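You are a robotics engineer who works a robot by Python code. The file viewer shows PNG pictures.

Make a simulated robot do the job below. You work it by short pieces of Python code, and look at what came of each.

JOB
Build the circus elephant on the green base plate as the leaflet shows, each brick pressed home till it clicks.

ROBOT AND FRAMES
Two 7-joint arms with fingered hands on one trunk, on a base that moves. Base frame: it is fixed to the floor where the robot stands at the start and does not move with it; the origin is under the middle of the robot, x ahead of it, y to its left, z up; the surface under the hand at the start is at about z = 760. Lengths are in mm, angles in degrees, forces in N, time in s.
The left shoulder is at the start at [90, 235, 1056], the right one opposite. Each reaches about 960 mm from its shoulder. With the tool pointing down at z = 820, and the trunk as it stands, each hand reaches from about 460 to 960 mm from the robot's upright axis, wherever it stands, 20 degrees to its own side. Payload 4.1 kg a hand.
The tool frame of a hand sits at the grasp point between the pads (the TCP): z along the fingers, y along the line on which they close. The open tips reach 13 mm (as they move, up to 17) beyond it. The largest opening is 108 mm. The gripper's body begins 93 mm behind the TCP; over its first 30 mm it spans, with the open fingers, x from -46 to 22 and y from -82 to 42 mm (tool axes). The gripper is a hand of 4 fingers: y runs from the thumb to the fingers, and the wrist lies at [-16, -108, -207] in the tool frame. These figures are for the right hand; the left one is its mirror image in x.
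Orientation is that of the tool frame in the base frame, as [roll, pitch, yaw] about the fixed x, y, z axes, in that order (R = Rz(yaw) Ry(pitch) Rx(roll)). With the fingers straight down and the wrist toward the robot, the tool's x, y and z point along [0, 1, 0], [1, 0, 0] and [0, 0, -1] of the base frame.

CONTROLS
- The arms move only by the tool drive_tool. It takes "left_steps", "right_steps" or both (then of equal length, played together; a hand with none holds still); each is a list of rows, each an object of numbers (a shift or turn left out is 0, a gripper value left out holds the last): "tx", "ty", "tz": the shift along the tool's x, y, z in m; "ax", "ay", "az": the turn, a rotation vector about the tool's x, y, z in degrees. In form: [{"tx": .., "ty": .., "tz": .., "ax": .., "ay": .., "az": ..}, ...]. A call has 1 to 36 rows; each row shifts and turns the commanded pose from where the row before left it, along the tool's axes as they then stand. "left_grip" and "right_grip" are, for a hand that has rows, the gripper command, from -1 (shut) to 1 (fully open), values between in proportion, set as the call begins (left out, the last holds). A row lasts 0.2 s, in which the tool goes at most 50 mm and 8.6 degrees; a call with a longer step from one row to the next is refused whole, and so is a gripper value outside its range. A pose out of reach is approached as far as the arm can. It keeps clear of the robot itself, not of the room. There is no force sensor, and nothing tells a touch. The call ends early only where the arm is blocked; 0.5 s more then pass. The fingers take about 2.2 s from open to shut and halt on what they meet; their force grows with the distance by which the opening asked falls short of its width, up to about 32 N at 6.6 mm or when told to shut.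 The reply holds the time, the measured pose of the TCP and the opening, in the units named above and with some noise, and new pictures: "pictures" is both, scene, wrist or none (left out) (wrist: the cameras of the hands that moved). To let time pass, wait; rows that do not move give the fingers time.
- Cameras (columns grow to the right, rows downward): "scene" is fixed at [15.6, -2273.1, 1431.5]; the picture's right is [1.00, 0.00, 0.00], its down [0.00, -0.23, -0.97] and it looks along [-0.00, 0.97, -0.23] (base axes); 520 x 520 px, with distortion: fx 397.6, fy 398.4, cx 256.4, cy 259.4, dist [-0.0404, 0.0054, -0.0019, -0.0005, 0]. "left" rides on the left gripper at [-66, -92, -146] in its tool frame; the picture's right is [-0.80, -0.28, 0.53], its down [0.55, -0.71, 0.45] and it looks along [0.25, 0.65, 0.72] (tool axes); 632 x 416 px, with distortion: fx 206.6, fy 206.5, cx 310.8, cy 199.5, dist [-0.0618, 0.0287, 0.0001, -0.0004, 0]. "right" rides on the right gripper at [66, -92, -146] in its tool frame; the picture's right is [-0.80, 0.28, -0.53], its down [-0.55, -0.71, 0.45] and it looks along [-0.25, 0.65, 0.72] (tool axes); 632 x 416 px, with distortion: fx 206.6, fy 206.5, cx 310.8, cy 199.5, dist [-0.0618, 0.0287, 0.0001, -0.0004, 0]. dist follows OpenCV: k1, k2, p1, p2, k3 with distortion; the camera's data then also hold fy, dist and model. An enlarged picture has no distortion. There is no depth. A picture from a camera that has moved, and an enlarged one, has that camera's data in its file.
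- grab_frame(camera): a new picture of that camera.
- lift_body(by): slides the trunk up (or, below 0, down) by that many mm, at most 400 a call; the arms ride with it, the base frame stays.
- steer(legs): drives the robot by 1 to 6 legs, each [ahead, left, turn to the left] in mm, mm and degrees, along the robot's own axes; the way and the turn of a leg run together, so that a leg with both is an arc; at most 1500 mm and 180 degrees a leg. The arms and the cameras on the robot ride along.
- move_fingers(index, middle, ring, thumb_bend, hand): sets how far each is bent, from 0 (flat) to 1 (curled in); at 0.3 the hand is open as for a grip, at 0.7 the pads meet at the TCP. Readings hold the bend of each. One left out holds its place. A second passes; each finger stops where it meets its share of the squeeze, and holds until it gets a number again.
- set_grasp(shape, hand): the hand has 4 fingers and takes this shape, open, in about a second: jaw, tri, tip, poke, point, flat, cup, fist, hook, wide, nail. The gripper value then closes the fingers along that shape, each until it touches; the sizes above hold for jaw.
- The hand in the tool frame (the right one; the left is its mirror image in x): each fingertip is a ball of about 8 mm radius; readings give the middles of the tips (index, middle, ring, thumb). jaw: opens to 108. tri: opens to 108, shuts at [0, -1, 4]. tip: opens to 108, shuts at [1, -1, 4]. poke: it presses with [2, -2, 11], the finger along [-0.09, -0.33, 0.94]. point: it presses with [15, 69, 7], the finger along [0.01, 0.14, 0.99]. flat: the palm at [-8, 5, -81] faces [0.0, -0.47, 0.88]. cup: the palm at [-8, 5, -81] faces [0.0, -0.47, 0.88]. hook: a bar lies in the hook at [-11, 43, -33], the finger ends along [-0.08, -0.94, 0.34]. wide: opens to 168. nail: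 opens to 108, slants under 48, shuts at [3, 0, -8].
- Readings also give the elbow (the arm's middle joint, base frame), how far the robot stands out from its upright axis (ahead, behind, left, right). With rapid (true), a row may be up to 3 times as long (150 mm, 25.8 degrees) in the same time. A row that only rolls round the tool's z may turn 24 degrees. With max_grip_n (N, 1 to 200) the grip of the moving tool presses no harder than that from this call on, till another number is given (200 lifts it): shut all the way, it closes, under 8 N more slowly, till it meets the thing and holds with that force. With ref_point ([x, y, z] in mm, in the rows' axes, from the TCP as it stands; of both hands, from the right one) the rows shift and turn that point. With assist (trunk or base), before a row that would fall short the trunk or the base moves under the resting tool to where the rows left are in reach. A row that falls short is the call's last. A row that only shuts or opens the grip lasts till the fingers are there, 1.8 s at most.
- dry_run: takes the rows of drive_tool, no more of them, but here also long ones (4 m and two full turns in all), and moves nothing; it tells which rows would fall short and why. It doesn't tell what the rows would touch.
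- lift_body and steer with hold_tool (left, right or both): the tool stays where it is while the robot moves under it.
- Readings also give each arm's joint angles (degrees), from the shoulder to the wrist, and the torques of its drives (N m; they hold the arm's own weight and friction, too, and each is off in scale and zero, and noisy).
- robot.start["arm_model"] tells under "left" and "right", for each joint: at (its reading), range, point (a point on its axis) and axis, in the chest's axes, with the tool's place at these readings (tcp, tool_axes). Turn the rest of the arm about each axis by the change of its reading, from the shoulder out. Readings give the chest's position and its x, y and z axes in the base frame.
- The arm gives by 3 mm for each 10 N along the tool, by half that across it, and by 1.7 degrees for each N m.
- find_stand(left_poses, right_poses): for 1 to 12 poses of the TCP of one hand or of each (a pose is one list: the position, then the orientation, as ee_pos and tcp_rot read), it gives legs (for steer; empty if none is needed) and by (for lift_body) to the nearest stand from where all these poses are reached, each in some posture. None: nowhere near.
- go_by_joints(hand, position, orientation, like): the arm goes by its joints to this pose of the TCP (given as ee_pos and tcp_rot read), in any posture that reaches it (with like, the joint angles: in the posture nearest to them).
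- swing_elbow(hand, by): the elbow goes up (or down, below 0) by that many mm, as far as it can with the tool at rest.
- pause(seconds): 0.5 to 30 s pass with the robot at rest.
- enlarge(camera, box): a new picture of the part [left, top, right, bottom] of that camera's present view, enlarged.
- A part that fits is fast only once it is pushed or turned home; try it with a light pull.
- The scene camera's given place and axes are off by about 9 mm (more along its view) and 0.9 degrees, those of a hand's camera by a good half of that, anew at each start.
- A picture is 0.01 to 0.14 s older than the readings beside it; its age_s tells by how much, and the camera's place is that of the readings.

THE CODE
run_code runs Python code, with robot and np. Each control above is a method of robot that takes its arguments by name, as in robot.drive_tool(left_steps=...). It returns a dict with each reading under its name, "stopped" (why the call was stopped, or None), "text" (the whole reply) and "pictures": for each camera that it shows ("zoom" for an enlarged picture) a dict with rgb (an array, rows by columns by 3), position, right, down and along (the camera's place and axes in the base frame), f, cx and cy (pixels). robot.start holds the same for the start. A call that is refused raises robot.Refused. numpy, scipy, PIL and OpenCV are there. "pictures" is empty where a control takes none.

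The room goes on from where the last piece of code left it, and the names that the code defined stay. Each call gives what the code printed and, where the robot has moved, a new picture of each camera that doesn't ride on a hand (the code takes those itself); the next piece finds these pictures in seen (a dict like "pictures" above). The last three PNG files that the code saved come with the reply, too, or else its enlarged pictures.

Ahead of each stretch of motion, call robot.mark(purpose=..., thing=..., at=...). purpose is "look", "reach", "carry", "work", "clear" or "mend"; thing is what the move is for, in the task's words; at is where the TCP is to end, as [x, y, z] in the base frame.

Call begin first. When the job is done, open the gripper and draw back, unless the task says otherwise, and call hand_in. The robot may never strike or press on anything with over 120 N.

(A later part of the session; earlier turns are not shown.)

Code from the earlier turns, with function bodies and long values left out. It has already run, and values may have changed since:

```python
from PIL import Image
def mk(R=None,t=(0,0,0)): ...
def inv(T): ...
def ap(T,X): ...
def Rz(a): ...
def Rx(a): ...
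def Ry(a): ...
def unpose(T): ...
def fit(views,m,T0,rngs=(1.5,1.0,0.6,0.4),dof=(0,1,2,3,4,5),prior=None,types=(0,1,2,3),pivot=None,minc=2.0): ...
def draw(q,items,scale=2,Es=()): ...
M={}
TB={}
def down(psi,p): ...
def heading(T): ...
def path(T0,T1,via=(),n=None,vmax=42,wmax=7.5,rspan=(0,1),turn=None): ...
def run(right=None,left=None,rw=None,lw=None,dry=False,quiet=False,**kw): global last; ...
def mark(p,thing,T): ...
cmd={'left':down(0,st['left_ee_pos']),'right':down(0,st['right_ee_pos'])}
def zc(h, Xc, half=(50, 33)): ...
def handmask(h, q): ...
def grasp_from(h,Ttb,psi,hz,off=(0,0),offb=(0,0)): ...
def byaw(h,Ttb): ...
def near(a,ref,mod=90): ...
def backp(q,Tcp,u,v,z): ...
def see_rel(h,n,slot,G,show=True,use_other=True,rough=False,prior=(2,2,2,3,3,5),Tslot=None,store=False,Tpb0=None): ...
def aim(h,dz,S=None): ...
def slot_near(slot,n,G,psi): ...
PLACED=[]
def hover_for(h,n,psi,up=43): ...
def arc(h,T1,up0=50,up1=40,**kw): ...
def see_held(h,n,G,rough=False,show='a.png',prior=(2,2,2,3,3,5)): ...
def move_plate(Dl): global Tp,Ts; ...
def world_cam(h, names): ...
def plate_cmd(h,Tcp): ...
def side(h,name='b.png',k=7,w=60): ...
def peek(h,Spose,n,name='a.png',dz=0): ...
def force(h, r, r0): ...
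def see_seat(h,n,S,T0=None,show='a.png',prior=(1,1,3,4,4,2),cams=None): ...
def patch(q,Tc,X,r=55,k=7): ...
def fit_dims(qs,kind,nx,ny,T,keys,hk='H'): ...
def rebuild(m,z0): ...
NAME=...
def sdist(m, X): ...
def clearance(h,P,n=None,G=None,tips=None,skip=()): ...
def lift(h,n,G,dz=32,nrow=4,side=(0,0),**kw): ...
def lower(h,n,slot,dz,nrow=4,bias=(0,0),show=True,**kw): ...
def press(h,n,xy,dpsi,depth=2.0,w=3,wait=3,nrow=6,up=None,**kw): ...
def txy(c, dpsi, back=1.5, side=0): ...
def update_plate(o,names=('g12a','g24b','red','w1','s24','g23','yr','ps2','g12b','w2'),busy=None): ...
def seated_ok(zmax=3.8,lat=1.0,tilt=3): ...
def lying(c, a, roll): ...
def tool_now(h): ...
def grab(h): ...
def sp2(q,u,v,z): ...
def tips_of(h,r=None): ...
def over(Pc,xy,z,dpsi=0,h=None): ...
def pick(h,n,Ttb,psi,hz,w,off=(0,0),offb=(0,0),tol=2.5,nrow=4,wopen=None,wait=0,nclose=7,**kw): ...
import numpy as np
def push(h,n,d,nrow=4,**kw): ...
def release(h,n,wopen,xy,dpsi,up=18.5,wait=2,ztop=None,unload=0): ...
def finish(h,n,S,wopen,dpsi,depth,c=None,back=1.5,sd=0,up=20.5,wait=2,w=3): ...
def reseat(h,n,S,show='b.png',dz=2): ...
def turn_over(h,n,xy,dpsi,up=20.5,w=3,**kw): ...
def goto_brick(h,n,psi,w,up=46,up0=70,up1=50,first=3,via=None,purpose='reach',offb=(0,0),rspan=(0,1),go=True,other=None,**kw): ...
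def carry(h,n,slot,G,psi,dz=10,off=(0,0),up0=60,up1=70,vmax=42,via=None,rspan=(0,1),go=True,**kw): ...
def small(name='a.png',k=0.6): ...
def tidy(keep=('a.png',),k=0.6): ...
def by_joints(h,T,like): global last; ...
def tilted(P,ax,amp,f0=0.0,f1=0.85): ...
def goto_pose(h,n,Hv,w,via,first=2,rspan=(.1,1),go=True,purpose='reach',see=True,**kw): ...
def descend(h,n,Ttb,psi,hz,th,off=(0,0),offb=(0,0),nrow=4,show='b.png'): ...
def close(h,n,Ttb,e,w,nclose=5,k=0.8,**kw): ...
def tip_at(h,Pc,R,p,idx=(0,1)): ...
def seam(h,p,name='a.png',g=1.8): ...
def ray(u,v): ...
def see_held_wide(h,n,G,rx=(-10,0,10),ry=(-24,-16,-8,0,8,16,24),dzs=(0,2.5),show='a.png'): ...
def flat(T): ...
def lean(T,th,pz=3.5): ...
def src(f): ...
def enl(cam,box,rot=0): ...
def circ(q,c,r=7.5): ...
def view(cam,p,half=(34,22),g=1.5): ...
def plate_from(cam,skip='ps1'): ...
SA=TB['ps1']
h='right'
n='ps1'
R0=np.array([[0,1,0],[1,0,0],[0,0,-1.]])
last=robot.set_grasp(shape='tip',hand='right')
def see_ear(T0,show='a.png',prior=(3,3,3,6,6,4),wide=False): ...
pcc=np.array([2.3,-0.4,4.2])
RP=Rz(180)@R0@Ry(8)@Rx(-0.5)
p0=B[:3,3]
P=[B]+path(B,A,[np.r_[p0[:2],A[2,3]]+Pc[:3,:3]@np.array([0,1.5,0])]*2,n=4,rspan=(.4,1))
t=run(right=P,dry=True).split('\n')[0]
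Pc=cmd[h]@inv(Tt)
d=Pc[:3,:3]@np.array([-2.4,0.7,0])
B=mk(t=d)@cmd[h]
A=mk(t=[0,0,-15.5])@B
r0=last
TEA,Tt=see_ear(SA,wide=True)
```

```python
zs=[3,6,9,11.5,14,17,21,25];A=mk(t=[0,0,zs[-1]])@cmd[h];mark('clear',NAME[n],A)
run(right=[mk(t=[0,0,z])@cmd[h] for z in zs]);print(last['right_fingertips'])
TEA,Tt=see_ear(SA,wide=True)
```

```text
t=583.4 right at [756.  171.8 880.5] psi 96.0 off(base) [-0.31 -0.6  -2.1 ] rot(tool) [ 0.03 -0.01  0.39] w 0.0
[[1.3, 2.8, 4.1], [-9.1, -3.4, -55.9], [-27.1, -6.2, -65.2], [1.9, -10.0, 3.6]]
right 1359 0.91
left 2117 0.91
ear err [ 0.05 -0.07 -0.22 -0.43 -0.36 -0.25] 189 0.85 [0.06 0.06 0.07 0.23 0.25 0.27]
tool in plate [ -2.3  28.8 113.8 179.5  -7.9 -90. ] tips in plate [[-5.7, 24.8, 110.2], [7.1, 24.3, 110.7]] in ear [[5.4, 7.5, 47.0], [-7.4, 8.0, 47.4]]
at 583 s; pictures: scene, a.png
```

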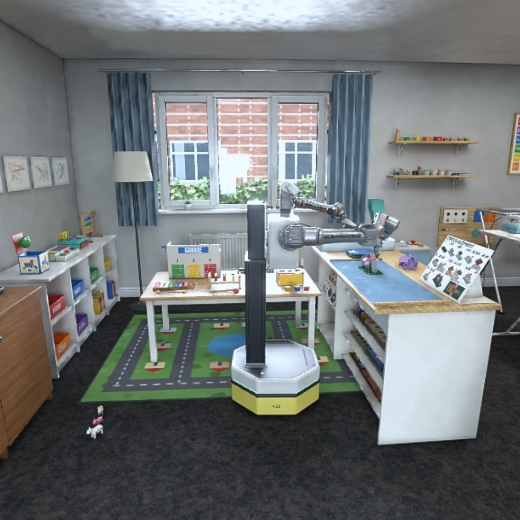

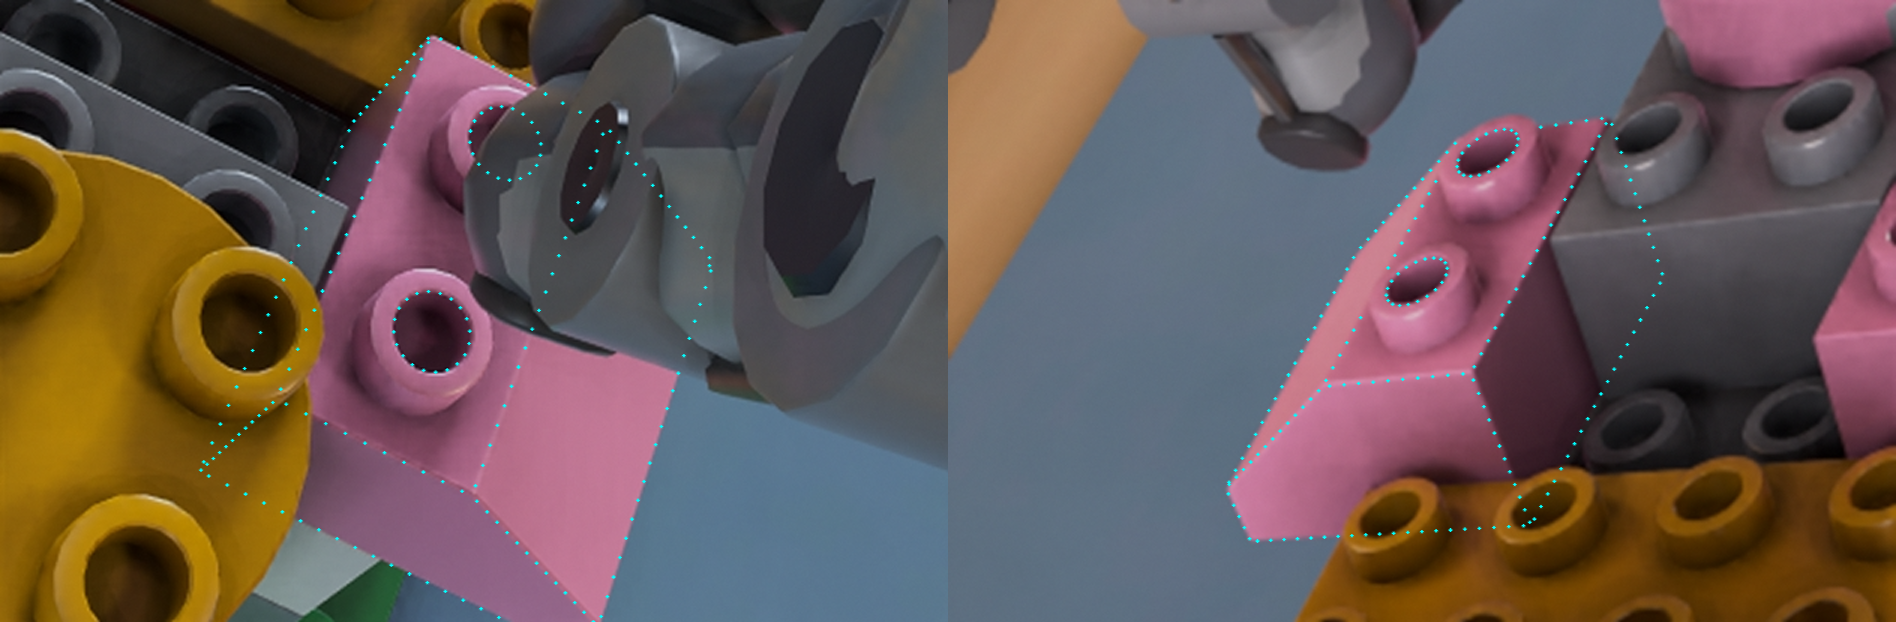

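```python
PLACED.append('ps1');TB['ps1']=SA.copy()
WR=down(58,[680,-90,910]);p0=cmd[h][:3,3]
P=path(cmd[h],WR,[p0+[4,0,60],p0+[4,0,60],p0+[0,-30,70]],rspan=(.25,1))
t=run(right=P,dry=True).split('\n')[0];print(len(P),t,clearance(h,P));print(np.round(np.array([np.r_[T[:3,3],heading(T)] for T in P]),0))
if t.startswith('every'):
    mark('clear','circus elephant',WR)
    run(right=P[:2],quiet=True);run(right=P[2:],rw=108,max_grip_n=30)
    TEA,Tt=see_ear(SA,wide=True,show='b.png')
    ims=[];TC={}
    for cam in ('right','left'):
        TC[cam],items=plate_from(cam)
        q=zc(cam,ap(TC[cam],[0,0,55]),(100,66))
        ims.append(draw(q,[(M[k],TC[cam]@TB[k],(0,255,255)) for k in ('ps1','ps2','yr')],1.5))
    Image.fromarray(np.hstack(ims)).save('a.png')
    for k in ('yr','ps2','g24a','s24','yp','s22'):
        vs=[dict(q=handmask(cam,zc(cam,ap(TC[cam]@TB[k],[0,0,M[k].h*.6]))),Tc=TC[cam],caps=[],others=[(M[j],TC[cam]@TB[j]) for j in PLACED if j!=k]) for cam in TC]
        T,inf=fit(vs,M[k],TB[k],(2,1.5,1,.6,.4),prior=(2,2,3,4,4,2));print(k,unpose(mk(t=-TB[k][:3,3])@T@mk(TB[k][:3,:3].T)),inf['n'],round(inf['frac'],2))
```

```text
10 every row is in reach tip-yr:16 - - - - - - - - -
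[[757. 172. 898.  96.]
 [758. 168. 928.  96.]
 [750. 135. 940.  96.]
 [740.  98. 939.  90.]
 [729.  62. 934.  84.]
 [717.  25. 929.  78.]
 [706. -11. 924.  71.]
 [694. -47. 918.  65.]
 [685. -76. 913.  60.]
 [680. -90. 910.  58.]]
t=586.6 right at [677.9 -90.7 908.6] psi 57.7 off(base) [-2.1 -0.7 -1.4] rot(tool) [-0.1 -0.1  0.3] w 103.7
right 2600 0.97
left 2133 0.92
ear err [ 0.07 -0.22 -0.19 -0.5  -0.24  0.05] 167 0.86 [0.13 0.13 0.14 0.2  0.37 0.34]
tool in plate [ 250.5  -77.1  141.2  179.8    0.1 -128.6] tips in plate [[202.5, -42.0, 137.3], [302.1, -110.5, 139.2]] in ear [[-202.7, 74.6, 72.6], [-302.2, 143.2, 73.4]]
right 2603 0.98
left 2144 0.92
yr [-0.09 -0.18  0.01 -0.16  0.01  0.43] 250 0.84
ps2 [-0.03  0.02 -0.06  0.48  0.21  0.29] 316 0.82
g24a [-0.23 -0.17 -0.13 -0.11  0.05  0.18] 292 0.73
s24 [ 0.06 -0.09  0.13  0.01  0.1  -0.06] 388 0.73
yp [-0.01  0.   -0.03 -0.04 -0.07 -0.08] 327 0.92
s22 [ 0.05 -0.03  0.09 -0.06  0.55  0.01] 121 0.87
at 587 s; pictures: scene, b.png, a.png
```

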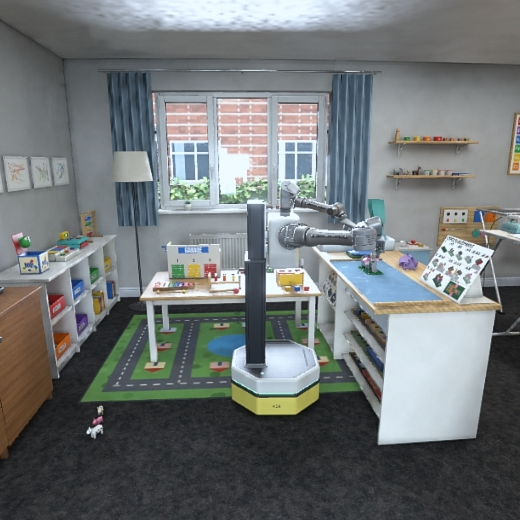

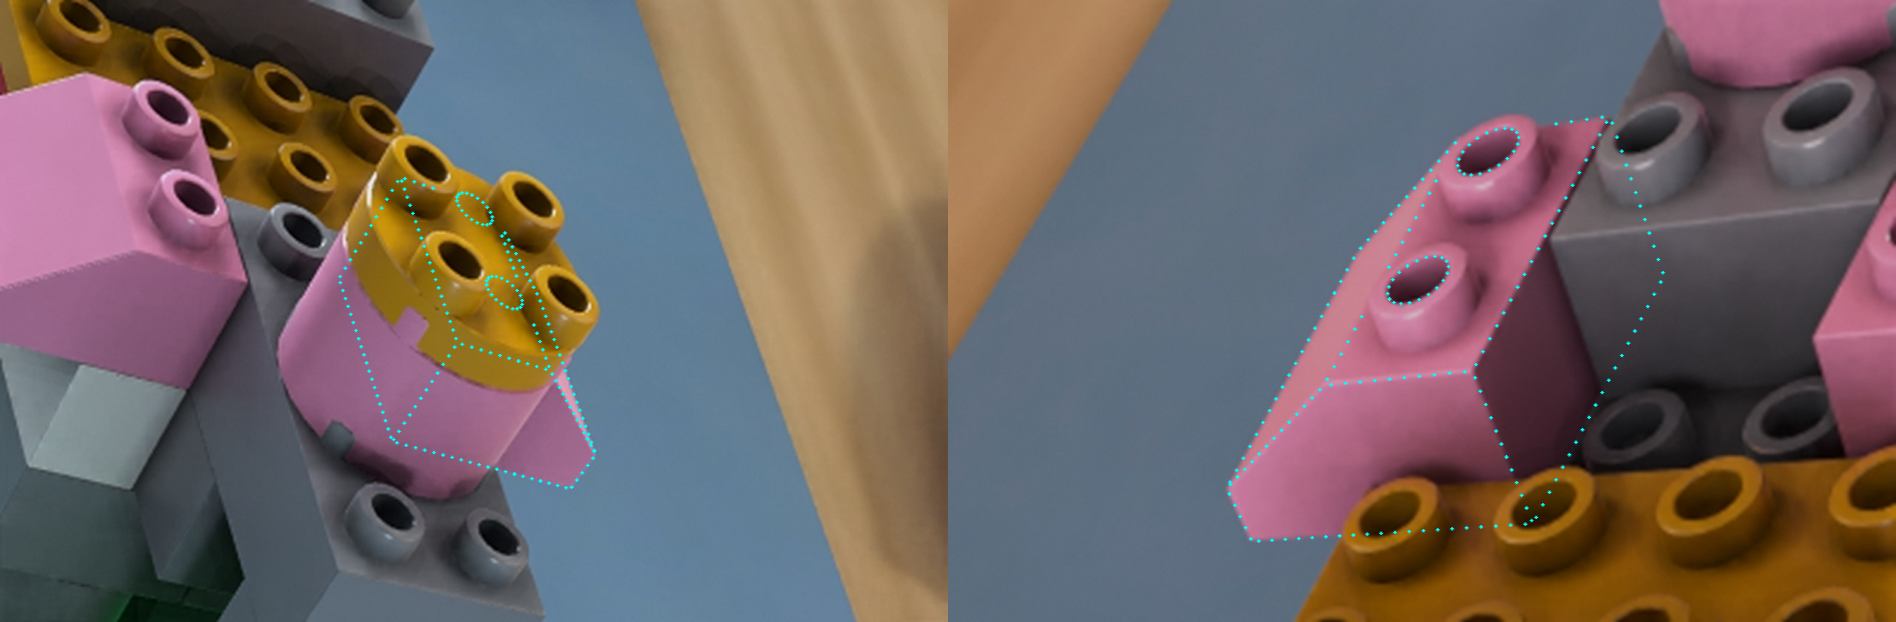

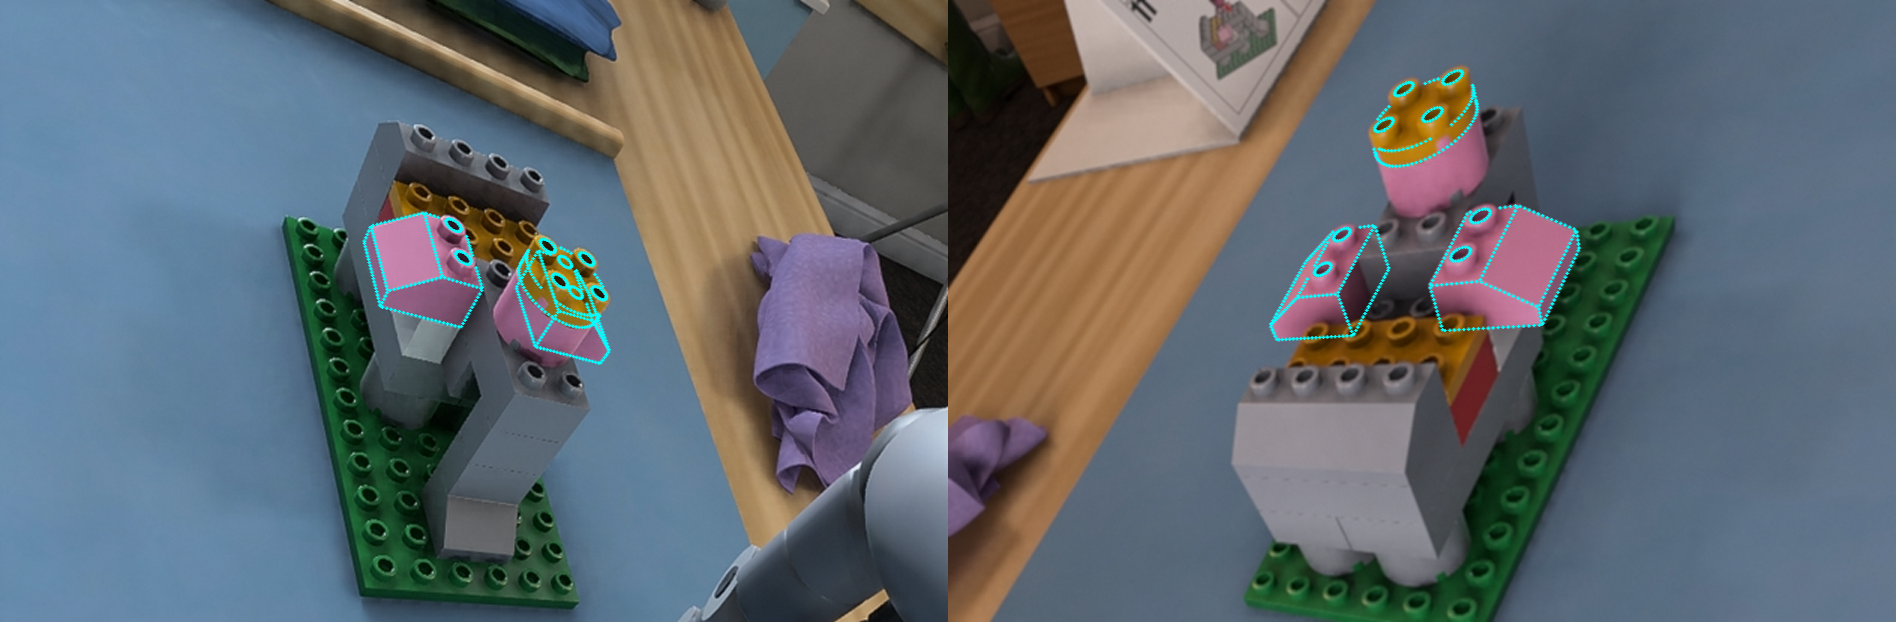

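Request:
hand_in()

```text
Handed in.
```

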